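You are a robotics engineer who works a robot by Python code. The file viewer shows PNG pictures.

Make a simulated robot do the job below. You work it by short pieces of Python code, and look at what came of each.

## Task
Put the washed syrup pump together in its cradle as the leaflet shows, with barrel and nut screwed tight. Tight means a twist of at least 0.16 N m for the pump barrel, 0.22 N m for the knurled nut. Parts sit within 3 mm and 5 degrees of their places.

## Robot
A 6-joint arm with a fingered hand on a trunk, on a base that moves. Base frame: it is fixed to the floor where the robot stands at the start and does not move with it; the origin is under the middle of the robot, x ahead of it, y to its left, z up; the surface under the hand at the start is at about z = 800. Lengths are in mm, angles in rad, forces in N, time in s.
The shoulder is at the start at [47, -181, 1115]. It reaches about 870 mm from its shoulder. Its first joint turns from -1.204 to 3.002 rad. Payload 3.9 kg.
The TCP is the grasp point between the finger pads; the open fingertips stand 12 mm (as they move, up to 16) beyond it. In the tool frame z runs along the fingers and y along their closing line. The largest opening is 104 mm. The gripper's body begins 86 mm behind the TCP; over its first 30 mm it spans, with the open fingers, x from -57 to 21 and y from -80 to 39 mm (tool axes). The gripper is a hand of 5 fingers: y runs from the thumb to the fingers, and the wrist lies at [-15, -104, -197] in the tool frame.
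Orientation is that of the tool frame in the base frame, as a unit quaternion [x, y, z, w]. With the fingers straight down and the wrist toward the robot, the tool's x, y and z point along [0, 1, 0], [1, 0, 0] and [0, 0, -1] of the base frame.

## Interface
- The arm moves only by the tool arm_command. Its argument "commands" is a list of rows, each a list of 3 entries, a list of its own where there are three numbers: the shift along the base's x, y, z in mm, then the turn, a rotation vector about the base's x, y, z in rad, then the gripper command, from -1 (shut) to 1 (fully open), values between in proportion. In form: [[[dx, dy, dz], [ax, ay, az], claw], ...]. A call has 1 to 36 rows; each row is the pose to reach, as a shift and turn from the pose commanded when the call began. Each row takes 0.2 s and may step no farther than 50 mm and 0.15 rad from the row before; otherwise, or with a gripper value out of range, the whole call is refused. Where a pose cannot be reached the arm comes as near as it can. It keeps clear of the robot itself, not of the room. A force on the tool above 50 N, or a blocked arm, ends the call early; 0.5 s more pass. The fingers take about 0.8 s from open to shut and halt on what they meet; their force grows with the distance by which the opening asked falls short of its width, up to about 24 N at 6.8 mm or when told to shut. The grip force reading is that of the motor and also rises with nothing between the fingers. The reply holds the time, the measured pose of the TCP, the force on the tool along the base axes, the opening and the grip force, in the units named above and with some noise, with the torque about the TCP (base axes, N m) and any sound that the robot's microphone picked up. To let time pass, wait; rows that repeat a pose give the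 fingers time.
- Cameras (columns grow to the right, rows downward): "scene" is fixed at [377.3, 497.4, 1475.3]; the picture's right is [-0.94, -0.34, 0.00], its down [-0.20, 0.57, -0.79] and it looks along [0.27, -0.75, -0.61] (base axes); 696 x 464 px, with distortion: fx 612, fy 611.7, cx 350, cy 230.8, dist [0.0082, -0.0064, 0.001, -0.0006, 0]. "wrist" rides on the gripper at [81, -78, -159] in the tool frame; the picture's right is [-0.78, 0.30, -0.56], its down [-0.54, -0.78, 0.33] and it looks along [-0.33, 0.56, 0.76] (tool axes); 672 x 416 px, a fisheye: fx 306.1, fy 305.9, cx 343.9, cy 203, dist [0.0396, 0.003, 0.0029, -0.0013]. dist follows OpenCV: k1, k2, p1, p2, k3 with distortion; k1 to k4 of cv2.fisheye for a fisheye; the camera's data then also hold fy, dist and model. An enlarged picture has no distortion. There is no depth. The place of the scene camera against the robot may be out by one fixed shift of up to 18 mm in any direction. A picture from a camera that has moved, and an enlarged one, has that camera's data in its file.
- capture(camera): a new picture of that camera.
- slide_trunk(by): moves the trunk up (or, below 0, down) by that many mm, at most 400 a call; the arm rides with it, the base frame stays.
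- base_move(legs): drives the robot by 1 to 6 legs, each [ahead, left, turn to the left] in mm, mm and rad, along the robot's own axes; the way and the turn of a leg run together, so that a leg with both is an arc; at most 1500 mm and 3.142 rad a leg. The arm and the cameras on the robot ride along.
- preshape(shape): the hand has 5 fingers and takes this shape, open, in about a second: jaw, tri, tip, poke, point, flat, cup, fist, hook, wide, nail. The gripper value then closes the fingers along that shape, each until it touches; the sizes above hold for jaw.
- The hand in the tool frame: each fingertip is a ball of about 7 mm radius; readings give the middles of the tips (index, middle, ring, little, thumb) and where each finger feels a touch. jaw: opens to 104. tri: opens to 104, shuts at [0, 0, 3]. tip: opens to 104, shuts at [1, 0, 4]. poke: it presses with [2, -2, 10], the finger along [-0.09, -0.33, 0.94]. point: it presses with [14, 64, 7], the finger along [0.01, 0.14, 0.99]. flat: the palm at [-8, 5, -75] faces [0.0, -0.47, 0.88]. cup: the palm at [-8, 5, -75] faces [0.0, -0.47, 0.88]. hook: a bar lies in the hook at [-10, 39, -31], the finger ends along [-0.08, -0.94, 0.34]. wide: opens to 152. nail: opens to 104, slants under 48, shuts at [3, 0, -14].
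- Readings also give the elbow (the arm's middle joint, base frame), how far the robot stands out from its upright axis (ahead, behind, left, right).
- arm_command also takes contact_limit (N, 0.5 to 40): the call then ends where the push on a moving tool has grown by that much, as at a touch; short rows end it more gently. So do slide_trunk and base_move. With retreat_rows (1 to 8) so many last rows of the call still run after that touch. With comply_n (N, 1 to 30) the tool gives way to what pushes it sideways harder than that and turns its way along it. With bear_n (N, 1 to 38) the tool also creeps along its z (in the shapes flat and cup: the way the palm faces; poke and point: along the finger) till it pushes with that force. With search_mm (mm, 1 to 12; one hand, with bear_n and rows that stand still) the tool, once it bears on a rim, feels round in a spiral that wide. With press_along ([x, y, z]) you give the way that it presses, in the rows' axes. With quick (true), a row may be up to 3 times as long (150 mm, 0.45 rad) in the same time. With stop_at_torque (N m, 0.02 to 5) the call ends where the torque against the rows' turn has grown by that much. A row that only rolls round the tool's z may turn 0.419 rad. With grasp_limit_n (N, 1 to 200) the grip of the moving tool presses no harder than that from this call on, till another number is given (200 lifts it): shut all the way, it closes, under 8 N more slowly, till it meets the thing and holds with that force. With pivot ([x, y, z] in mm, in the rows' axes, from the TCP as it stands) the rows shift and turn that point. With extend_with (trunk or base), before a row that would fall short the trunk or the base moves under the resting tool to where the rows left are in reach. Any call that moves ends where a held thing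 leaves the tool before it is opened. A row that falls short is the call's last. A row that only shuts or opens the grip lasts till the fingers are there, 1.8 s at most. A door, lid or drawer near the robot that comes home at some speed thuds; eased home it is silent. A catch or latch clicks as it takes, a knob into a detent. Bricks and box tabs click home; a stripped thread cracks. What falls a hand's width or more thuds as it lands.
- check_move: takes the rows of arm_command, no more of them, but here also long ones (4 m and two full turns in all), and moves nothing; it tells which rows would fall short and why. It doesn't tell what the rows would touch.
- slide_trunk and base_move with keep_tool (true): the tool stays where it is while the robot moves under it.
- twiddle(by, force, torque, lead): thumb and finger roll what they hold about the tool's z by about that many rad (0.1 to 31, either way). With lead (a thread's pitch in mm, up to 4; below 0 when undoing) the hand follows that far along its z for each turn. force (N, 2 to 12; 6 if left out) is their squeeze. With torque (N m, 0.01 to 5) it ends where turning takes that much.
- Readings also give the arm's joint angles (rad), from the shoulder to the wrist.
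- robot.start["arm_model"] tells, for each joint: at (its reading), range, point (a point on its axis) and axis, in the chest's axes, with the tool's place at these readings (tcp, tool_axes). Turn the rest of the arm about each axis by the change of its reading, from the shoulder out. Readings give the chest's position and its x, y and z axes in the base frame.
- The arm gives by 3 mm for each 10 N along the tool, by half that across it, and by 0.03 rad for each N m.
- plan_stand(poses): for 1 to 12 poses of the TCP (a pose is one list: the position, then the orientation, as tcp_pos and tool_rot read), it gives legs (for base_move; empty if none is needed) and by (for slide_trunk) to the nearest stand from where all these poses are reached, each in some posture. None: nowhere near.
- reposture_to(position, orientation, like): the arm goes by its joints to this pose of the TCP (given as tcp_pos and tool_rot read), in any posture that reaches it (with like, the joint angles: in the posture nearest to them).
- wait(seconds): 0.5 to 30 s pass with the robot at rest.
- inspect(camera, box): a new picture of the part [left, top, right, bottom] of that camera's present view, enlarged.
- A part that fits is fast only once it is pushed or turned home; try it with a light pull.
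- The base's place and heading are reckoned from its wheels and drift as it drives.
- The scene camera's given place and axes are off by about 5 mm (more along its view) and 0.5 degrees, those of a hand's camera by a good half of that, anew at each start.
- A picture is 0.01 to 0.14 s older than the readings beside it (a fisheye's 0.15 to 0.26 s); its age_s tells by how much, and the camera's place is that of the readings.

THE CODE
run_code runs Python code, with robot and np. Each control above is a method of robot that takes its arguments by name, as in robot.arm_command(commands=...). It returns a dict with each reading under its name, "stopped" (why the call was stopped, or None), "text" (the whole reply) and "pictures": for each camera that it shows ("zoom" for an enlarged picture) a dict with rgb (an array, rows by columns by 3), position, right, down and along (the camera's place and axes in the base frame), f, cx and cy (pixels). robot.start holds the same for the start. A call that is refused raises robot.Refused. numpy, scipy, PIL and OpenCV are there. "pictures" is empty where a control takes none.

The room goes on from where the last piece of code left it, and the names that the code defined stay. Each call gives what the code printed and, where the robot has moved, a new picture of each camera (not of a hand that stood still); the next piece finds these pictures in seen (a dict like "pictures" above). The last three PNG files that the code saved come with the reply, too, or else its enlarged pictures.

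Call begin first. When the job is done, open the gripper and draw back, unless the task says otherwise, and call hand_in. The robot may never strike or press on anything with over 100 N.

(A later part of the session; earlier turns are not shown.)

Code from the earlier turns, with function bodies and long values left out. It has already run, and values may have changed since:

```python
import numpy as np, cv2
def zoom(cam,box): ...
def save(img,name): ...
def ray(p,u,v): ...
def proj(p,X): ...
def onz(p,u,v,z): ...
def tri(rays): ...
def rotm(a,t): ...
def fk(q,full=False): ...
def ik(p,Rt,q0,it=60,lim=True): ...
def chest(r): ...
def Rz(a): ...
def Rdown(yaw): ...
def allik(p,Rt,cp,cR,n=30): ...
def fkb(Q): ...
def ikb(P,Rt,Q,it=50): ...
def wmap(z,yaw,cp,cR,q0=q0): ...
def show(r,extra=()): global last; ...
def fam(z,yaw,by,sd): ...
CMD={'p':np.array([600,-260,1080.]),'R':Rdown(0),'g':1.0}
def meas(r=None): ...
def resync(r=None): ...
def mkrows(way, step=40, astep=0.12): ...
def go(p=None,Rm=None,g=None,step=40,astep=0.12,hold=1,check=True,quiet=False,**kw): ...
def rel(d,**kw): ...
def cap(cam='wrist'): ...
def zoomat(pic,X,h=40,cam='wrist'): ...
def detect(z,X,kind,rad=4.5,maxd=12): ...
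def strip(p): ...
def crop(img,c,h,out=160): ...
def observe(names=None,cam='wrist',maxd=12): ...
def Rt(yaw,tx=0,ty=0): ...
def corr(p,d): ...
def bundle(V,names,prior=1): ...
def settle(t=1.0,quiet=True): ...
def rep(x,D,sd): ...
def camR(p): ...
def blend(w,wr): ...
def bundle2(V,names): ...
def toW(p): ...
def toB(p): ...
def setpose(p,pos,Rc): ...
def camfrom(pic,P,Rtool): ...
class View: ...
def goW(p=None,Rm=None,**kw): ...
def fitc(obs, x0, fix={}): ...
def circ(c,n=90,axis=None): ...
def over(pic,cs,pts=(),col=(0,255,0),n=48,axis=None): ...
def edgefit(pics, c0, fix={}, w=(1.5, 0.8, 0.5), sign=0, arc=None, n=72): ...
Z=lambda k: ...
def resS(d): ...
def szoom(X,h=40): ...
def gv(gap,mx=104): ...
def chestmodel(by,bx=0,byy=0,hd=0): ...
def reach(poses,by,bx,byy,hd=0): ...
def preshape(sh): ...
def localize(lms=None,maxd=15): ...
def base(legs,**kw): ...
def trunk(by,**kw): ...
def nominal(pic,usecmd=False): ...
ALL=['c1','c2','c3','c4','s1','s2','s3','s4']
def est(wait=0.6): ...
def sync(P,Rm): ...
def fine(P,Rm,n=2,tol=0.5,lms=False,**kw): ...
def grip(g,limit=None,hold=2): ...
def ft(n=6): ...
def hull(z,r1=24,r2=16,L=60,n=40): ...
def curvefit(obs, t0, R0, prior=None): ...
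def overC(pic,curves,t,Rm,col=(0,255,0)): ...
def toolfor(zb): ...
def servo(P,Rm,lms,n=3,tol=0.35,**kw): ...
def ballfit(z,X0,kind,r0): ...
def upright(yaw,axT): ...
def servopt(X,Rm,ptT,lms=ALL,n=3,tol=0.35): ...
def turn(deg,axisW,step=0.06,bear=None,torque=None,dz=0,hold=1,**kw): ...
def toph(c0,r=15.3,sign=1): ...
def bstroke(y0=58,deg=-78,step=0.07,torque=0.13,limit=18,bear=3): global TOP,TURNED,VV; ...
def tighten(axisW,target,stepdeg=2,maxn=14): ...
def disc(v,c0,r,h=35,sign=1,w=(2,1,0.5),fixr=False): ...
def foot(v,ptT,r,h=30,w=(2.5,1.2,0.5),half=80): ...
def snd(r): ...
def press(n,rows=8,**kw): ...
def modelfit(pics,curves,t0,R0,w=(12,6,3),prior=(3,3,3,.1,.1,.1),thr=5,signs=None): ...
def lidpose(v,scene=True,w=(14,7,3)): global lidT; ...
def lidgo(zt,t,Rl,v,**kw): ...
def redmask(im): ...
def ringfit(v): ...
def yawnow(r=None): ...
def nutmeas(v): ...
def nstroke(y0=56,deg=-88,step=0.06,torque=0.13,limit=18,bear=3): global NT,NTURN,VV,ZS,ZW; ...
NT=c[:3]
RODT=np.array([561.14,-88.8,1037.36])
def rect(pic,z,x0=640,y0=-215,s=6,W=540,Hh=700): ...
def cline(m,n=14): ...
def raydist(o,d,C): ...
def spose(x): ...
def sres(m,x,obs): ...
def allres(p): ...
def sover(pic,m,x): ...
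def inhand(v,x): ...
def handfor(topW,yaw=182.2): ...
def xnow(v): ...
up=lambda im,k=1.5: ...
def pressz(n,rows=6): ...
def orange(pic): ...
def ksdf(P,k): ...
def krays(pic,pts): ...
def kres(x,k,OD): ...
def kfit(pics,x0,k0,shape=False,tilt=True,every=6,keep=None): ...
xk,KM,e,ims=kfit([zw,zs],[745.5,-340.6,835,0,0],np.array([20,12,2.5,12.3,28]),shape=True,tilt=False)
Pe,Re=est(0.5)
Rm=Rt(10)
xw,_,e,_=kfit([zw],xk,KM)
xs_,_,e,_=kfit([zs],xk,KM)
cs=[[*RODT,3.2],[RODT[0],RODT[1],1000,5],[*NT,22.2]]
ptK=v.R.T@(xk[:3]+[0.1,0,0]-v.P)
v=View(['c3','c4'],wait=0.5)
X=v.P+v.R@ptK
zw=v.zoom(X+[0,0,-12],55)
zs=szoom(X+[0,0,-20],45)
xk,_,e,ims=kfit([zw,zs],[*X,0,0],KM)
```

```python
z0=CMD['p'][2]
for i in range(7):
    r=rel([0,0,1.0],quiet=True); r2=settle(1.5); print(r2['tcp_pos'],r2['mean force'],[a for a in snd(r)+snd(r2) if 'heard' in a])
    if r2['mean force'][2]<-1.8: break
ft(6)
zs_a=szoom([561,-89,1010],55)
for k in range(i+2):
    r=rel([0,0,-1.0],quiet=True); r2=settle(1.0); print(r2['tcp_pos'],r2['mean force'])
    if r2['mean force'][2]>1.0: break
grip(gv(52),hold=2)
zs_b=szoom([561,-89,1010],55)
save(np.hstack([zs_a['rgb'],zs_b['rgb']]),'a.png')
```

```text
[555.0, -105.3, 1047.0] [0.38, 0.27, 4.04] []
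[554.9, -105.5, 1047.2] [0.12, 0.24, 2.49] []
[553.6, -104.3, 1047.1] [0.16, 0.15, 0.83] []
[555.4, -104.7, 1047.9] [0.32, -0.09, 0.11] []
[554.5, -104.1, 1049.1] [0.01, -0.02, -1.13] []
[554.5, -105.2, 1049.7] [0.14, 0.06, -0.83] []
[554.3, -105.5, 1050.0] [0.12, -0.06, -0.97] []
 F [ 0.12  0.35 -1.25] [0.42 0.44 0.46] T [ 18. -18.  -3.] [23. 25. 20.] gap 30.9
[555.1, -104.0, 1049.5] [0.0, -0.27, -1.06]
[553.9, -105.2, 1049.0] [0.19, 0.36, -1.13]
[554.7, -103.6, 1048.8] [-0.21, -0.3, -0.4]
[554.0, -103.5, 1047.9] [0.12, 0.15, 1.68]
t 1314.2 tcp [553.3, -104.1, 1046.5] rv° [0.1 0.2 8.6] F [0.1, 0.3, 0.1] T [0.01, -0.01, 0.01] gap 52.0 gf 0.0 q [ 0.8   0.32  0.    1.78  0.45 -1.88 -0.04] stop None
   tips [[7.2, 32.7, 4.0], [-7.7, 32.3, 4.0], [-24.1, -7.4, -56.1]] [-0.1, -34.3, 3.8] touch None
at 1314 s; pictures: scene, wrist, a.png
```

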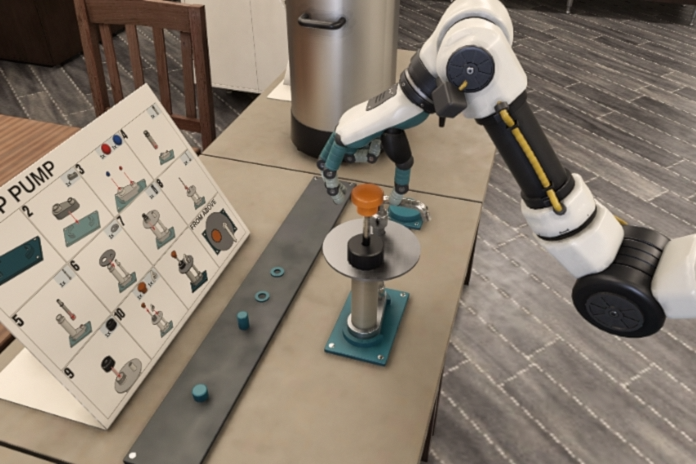

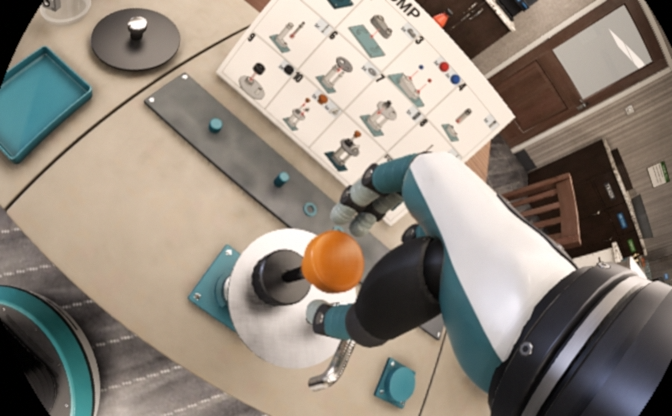

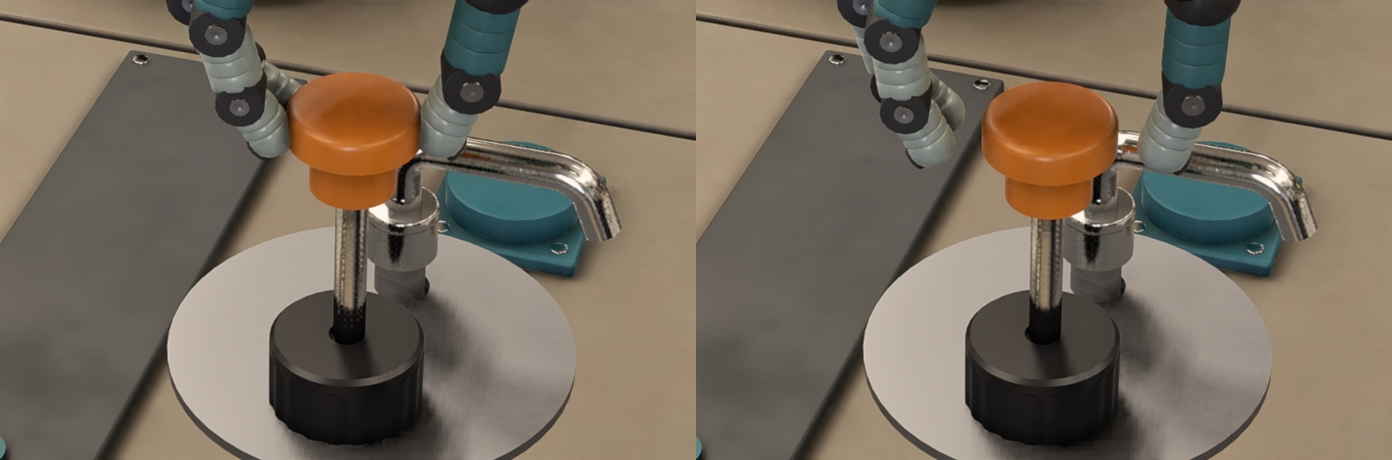

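```python
resync()
rel([0,0,40],step=5,contact_limit=3,quiet=True)
Pe,Re=est(0.5); sync(Pe,Re)
goW([600,-150,1100],Rt(10),step=20)
v=View(ALL,wait=0.8)
X=np.array([561,-89,1051.5])
zw=v.zoom(X+[0,0,-12],55); zs=szoom(X+[0,0,-20],45)
xk,_,e,ims=kfit([zw,zs],[*X,0,0],KM); print('knob',xk,e)
c,q,_,_=nutmeas(v); print('nut',c,q)
try: print('lid',lidpose(v))
except Exception as ex: print(ex)
save(szoom([555,-115,930],125)['rgb'],'a.png'); save(szoom([561,-110,825],55)['rgb'],'b.png'); save(v.zoom([550,-116,960],120)['rgb'],'c.png')
```

```text
t 1317.9 tcp [591.1, -165.7, 1099.2] rv° [-0.1 -0.1  8.6] F [-0.2, -0.7, -0.4] T [0.01, -0.01, 0.0] gap 52.0 gf 0.1 q [ 1.04  0.4   0.    1.48  0.51 -1.84 -0.16] stop None
 view ['s1', 's2', 's3', 's4'] shift [0.13 0.44 0.49] res 0.44 P [ 599.3  -151.04 1100.36]
knob [ 560.58  -89.64 1051.54   -0.52   -0.58] 0.08193194655073346
nut [561.14 -88.92 970.55  22.2 ] (79, np.float64(0.11))
 lid [ 601.32 -154.18 1035.35] rot° [4.16 2.61 8.16] (71, 46, np.float64(0.65)) in tool [-3.36  1.12 65.01]
lid (array([ 601.32, -154.18, 1035.35]), array([[-0.18, -0.98,  0.05],
       [ 0.98, -0.18, -0.07],
       [ 0.08,  0.04,  1.  ]]), array([[[105,  99,  94],
        [105,  99,  94],
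        [107, 100,  95],
        ...,
        [134, 118,  97],
        [133, 117,  96],
        [133, 117,  95]],

       [[105, 100,  94],
        [105,  99,  94],
        [105,  99,  93],
        ...,
        [135, 119,  97],
        [134, 118,  96],
        [134, 118,  96]],

       [[106, 101,  94],
        [105, 100,  94],
        [105, 100,  94],
        ...,
        [136, 120,  98],
        [136, 119,  97],
        [135, 119,  97]],

       ...,

       [[138, 120,  99],
        [140, 122, 100],
        [141, 122, 101],
        ...,
        [ 93,  88,  82],
        [ 92,  87,  82],
        [ 91,  86,  81]],

       [[140, 121,  99],
        [141, 122, 100],
        [140, 121,  99],
        ...,
        [ 94,  88,  83],
        [ 93,  88,  82],
        [ 92,  87,  82]],

       [[138, 119,  96],
        [139, 120,  97],
        [141, 121,  98],
        ...,
        [ 95,  89,  84],
        [ 94,  88,  83],
        [ 94,  88,  83]]], shape=(672, 1688, 3), dtype=uint8))
at 1319 s; pictures: scene, wrist, a.png, b.png, c.png
```

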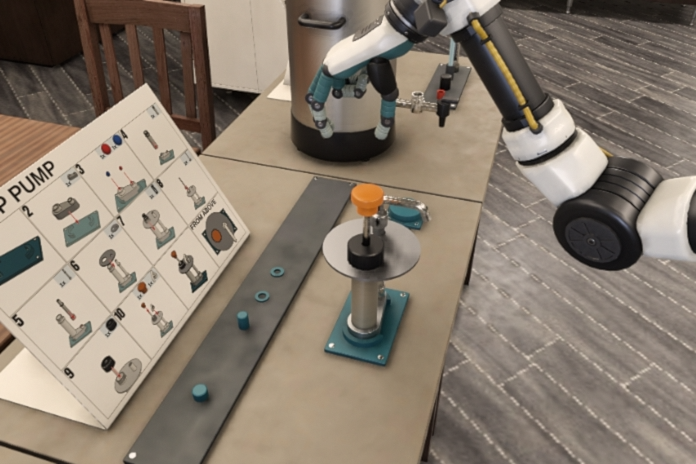

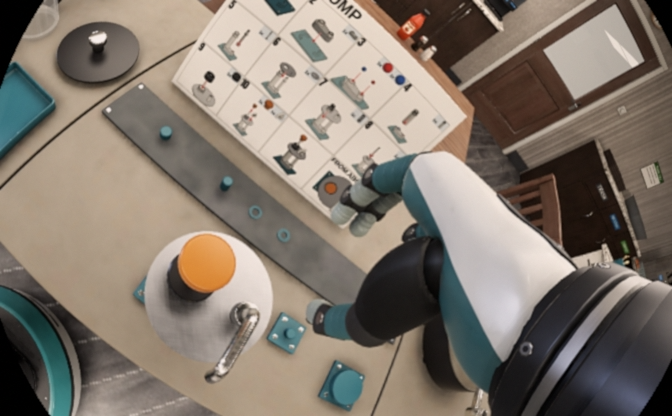

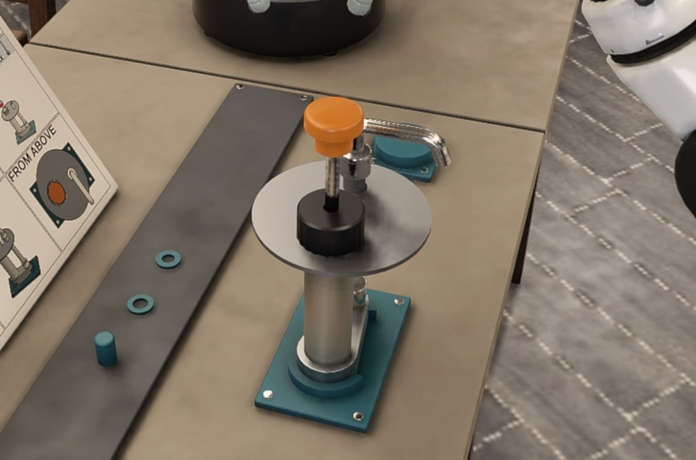

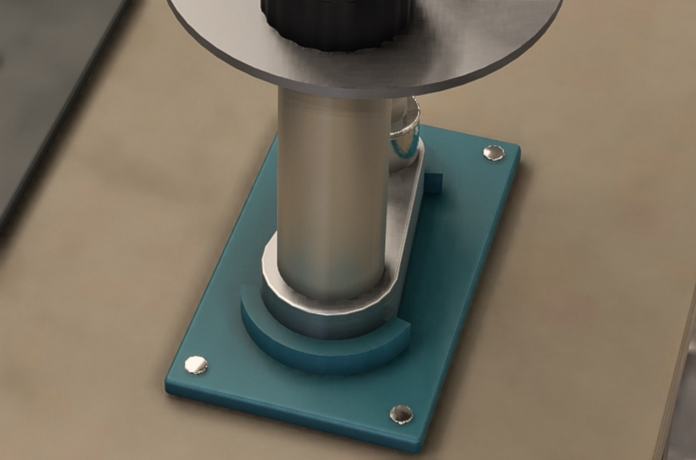

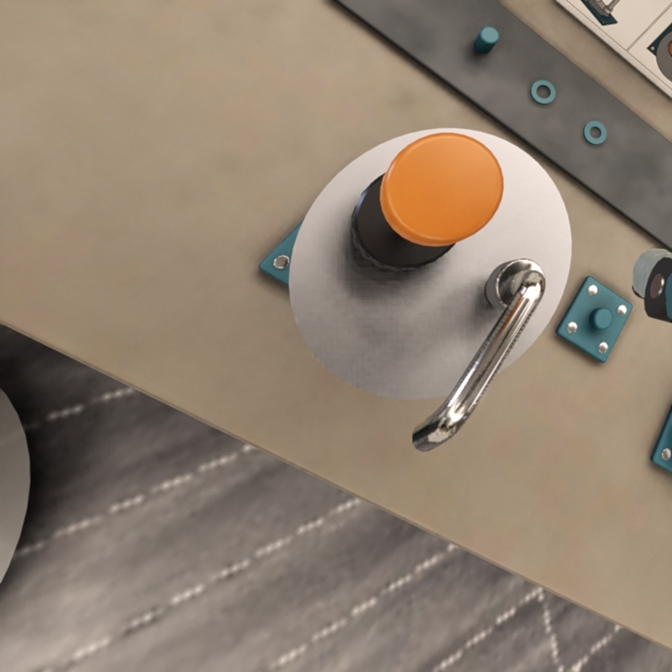

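```python
L0=np.array([561.2,-115.8,945.8]); zw=v.zoom(L0,90); zs=szoom(L0,60)
c,q=edgefit([zw,zs],[*L0,66],w=(2,1,0.6),fix={3:66}); print('lid',c,q,'leaflet (561.8,-115.3)')
save(np.hstack([over(zw,[c])[106:566],over(zs,[c])]),'a.png')
sync(v.P,v.R)
goW([610,-190,1130],Rt(10),g=1.0,step=20,quiet=True)
base([[-160,0,0]])
r=settle(2.0,False); print(r.get('touch'),snd(r))
save(szoom([555,-115,930],125)['rgb'],'b.png')
```

```text
lid [ 561.2  -115.62  945.49   66.  ] (137, np.float64(0.1)) leaflet (561.8,-115.3)
t 1322.3 tcp [439.4, -197.8, 1130.8] rv° [-0.1  0.2  8.7] F [0.6, -0.3, 0.0] T [0.0, -0.01, -0.01] gap 97.9 gf 0.1 q [ 1.19  0.44  0.    1.28  0.5  -1.83 -0.25] stop None ('robot x, y, heading', [-166.4, 224.5, -0.033])
t 1325.3 tcp [439.1, -197.7, 1131.1] rv° [-0.1  0.2  8.7] F [-0.5, 0.1, -1.1] T [0.03, -0.01, -0.04] gap 97.9 gf 0.0 q [ 1.19  0.44  0.    1.28  0.5  -1.83 -0.25] stop None
None ['mean force: [0.06, 0.07, 0.04]']
at 1325 s; pictures: scene, wrist, a.png, b.png
```

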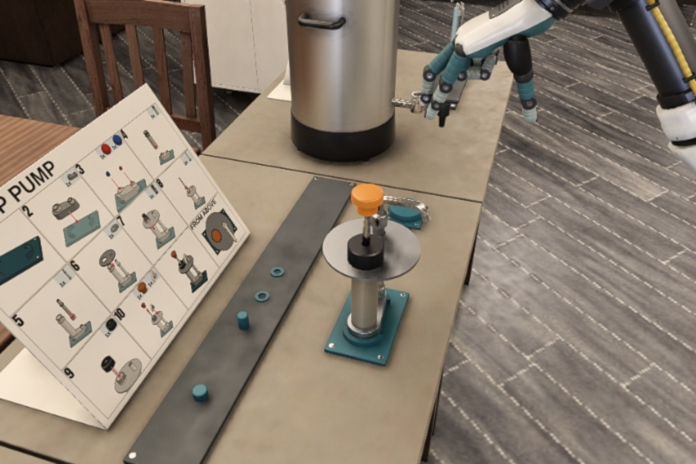

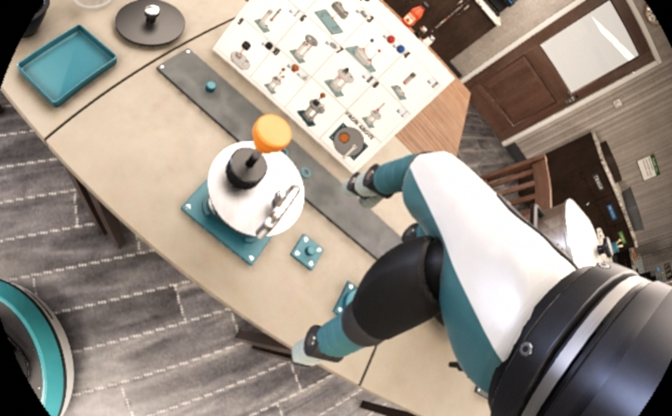

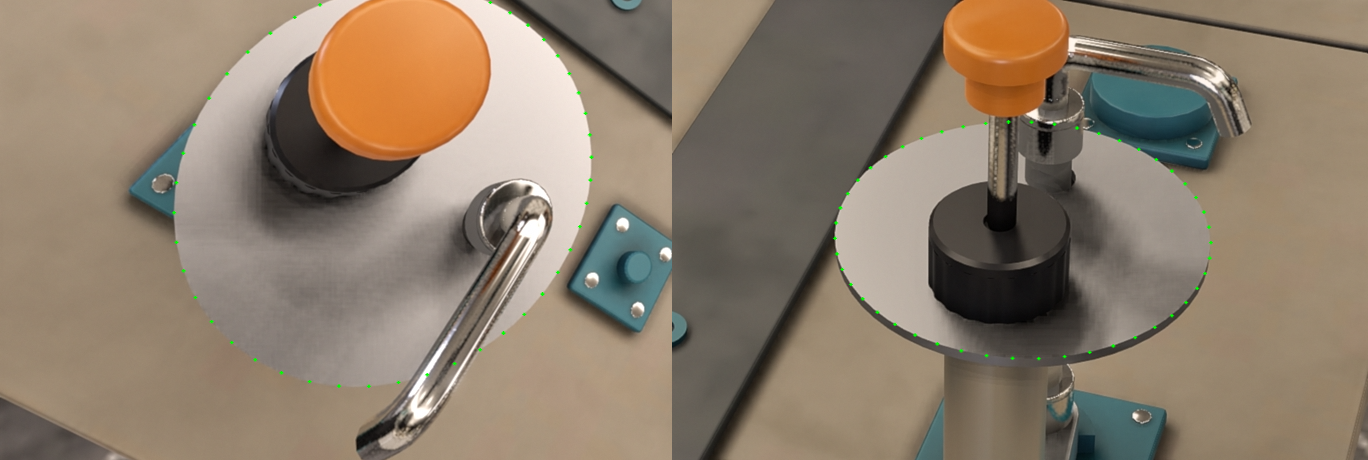

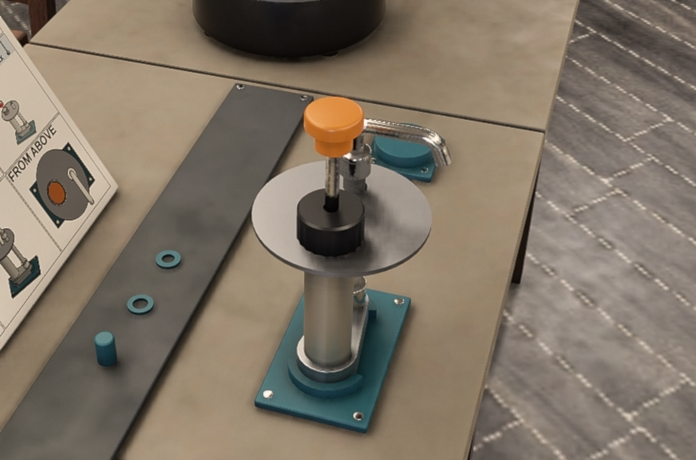

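Request:
hand_in()

```text
Handed in.
```

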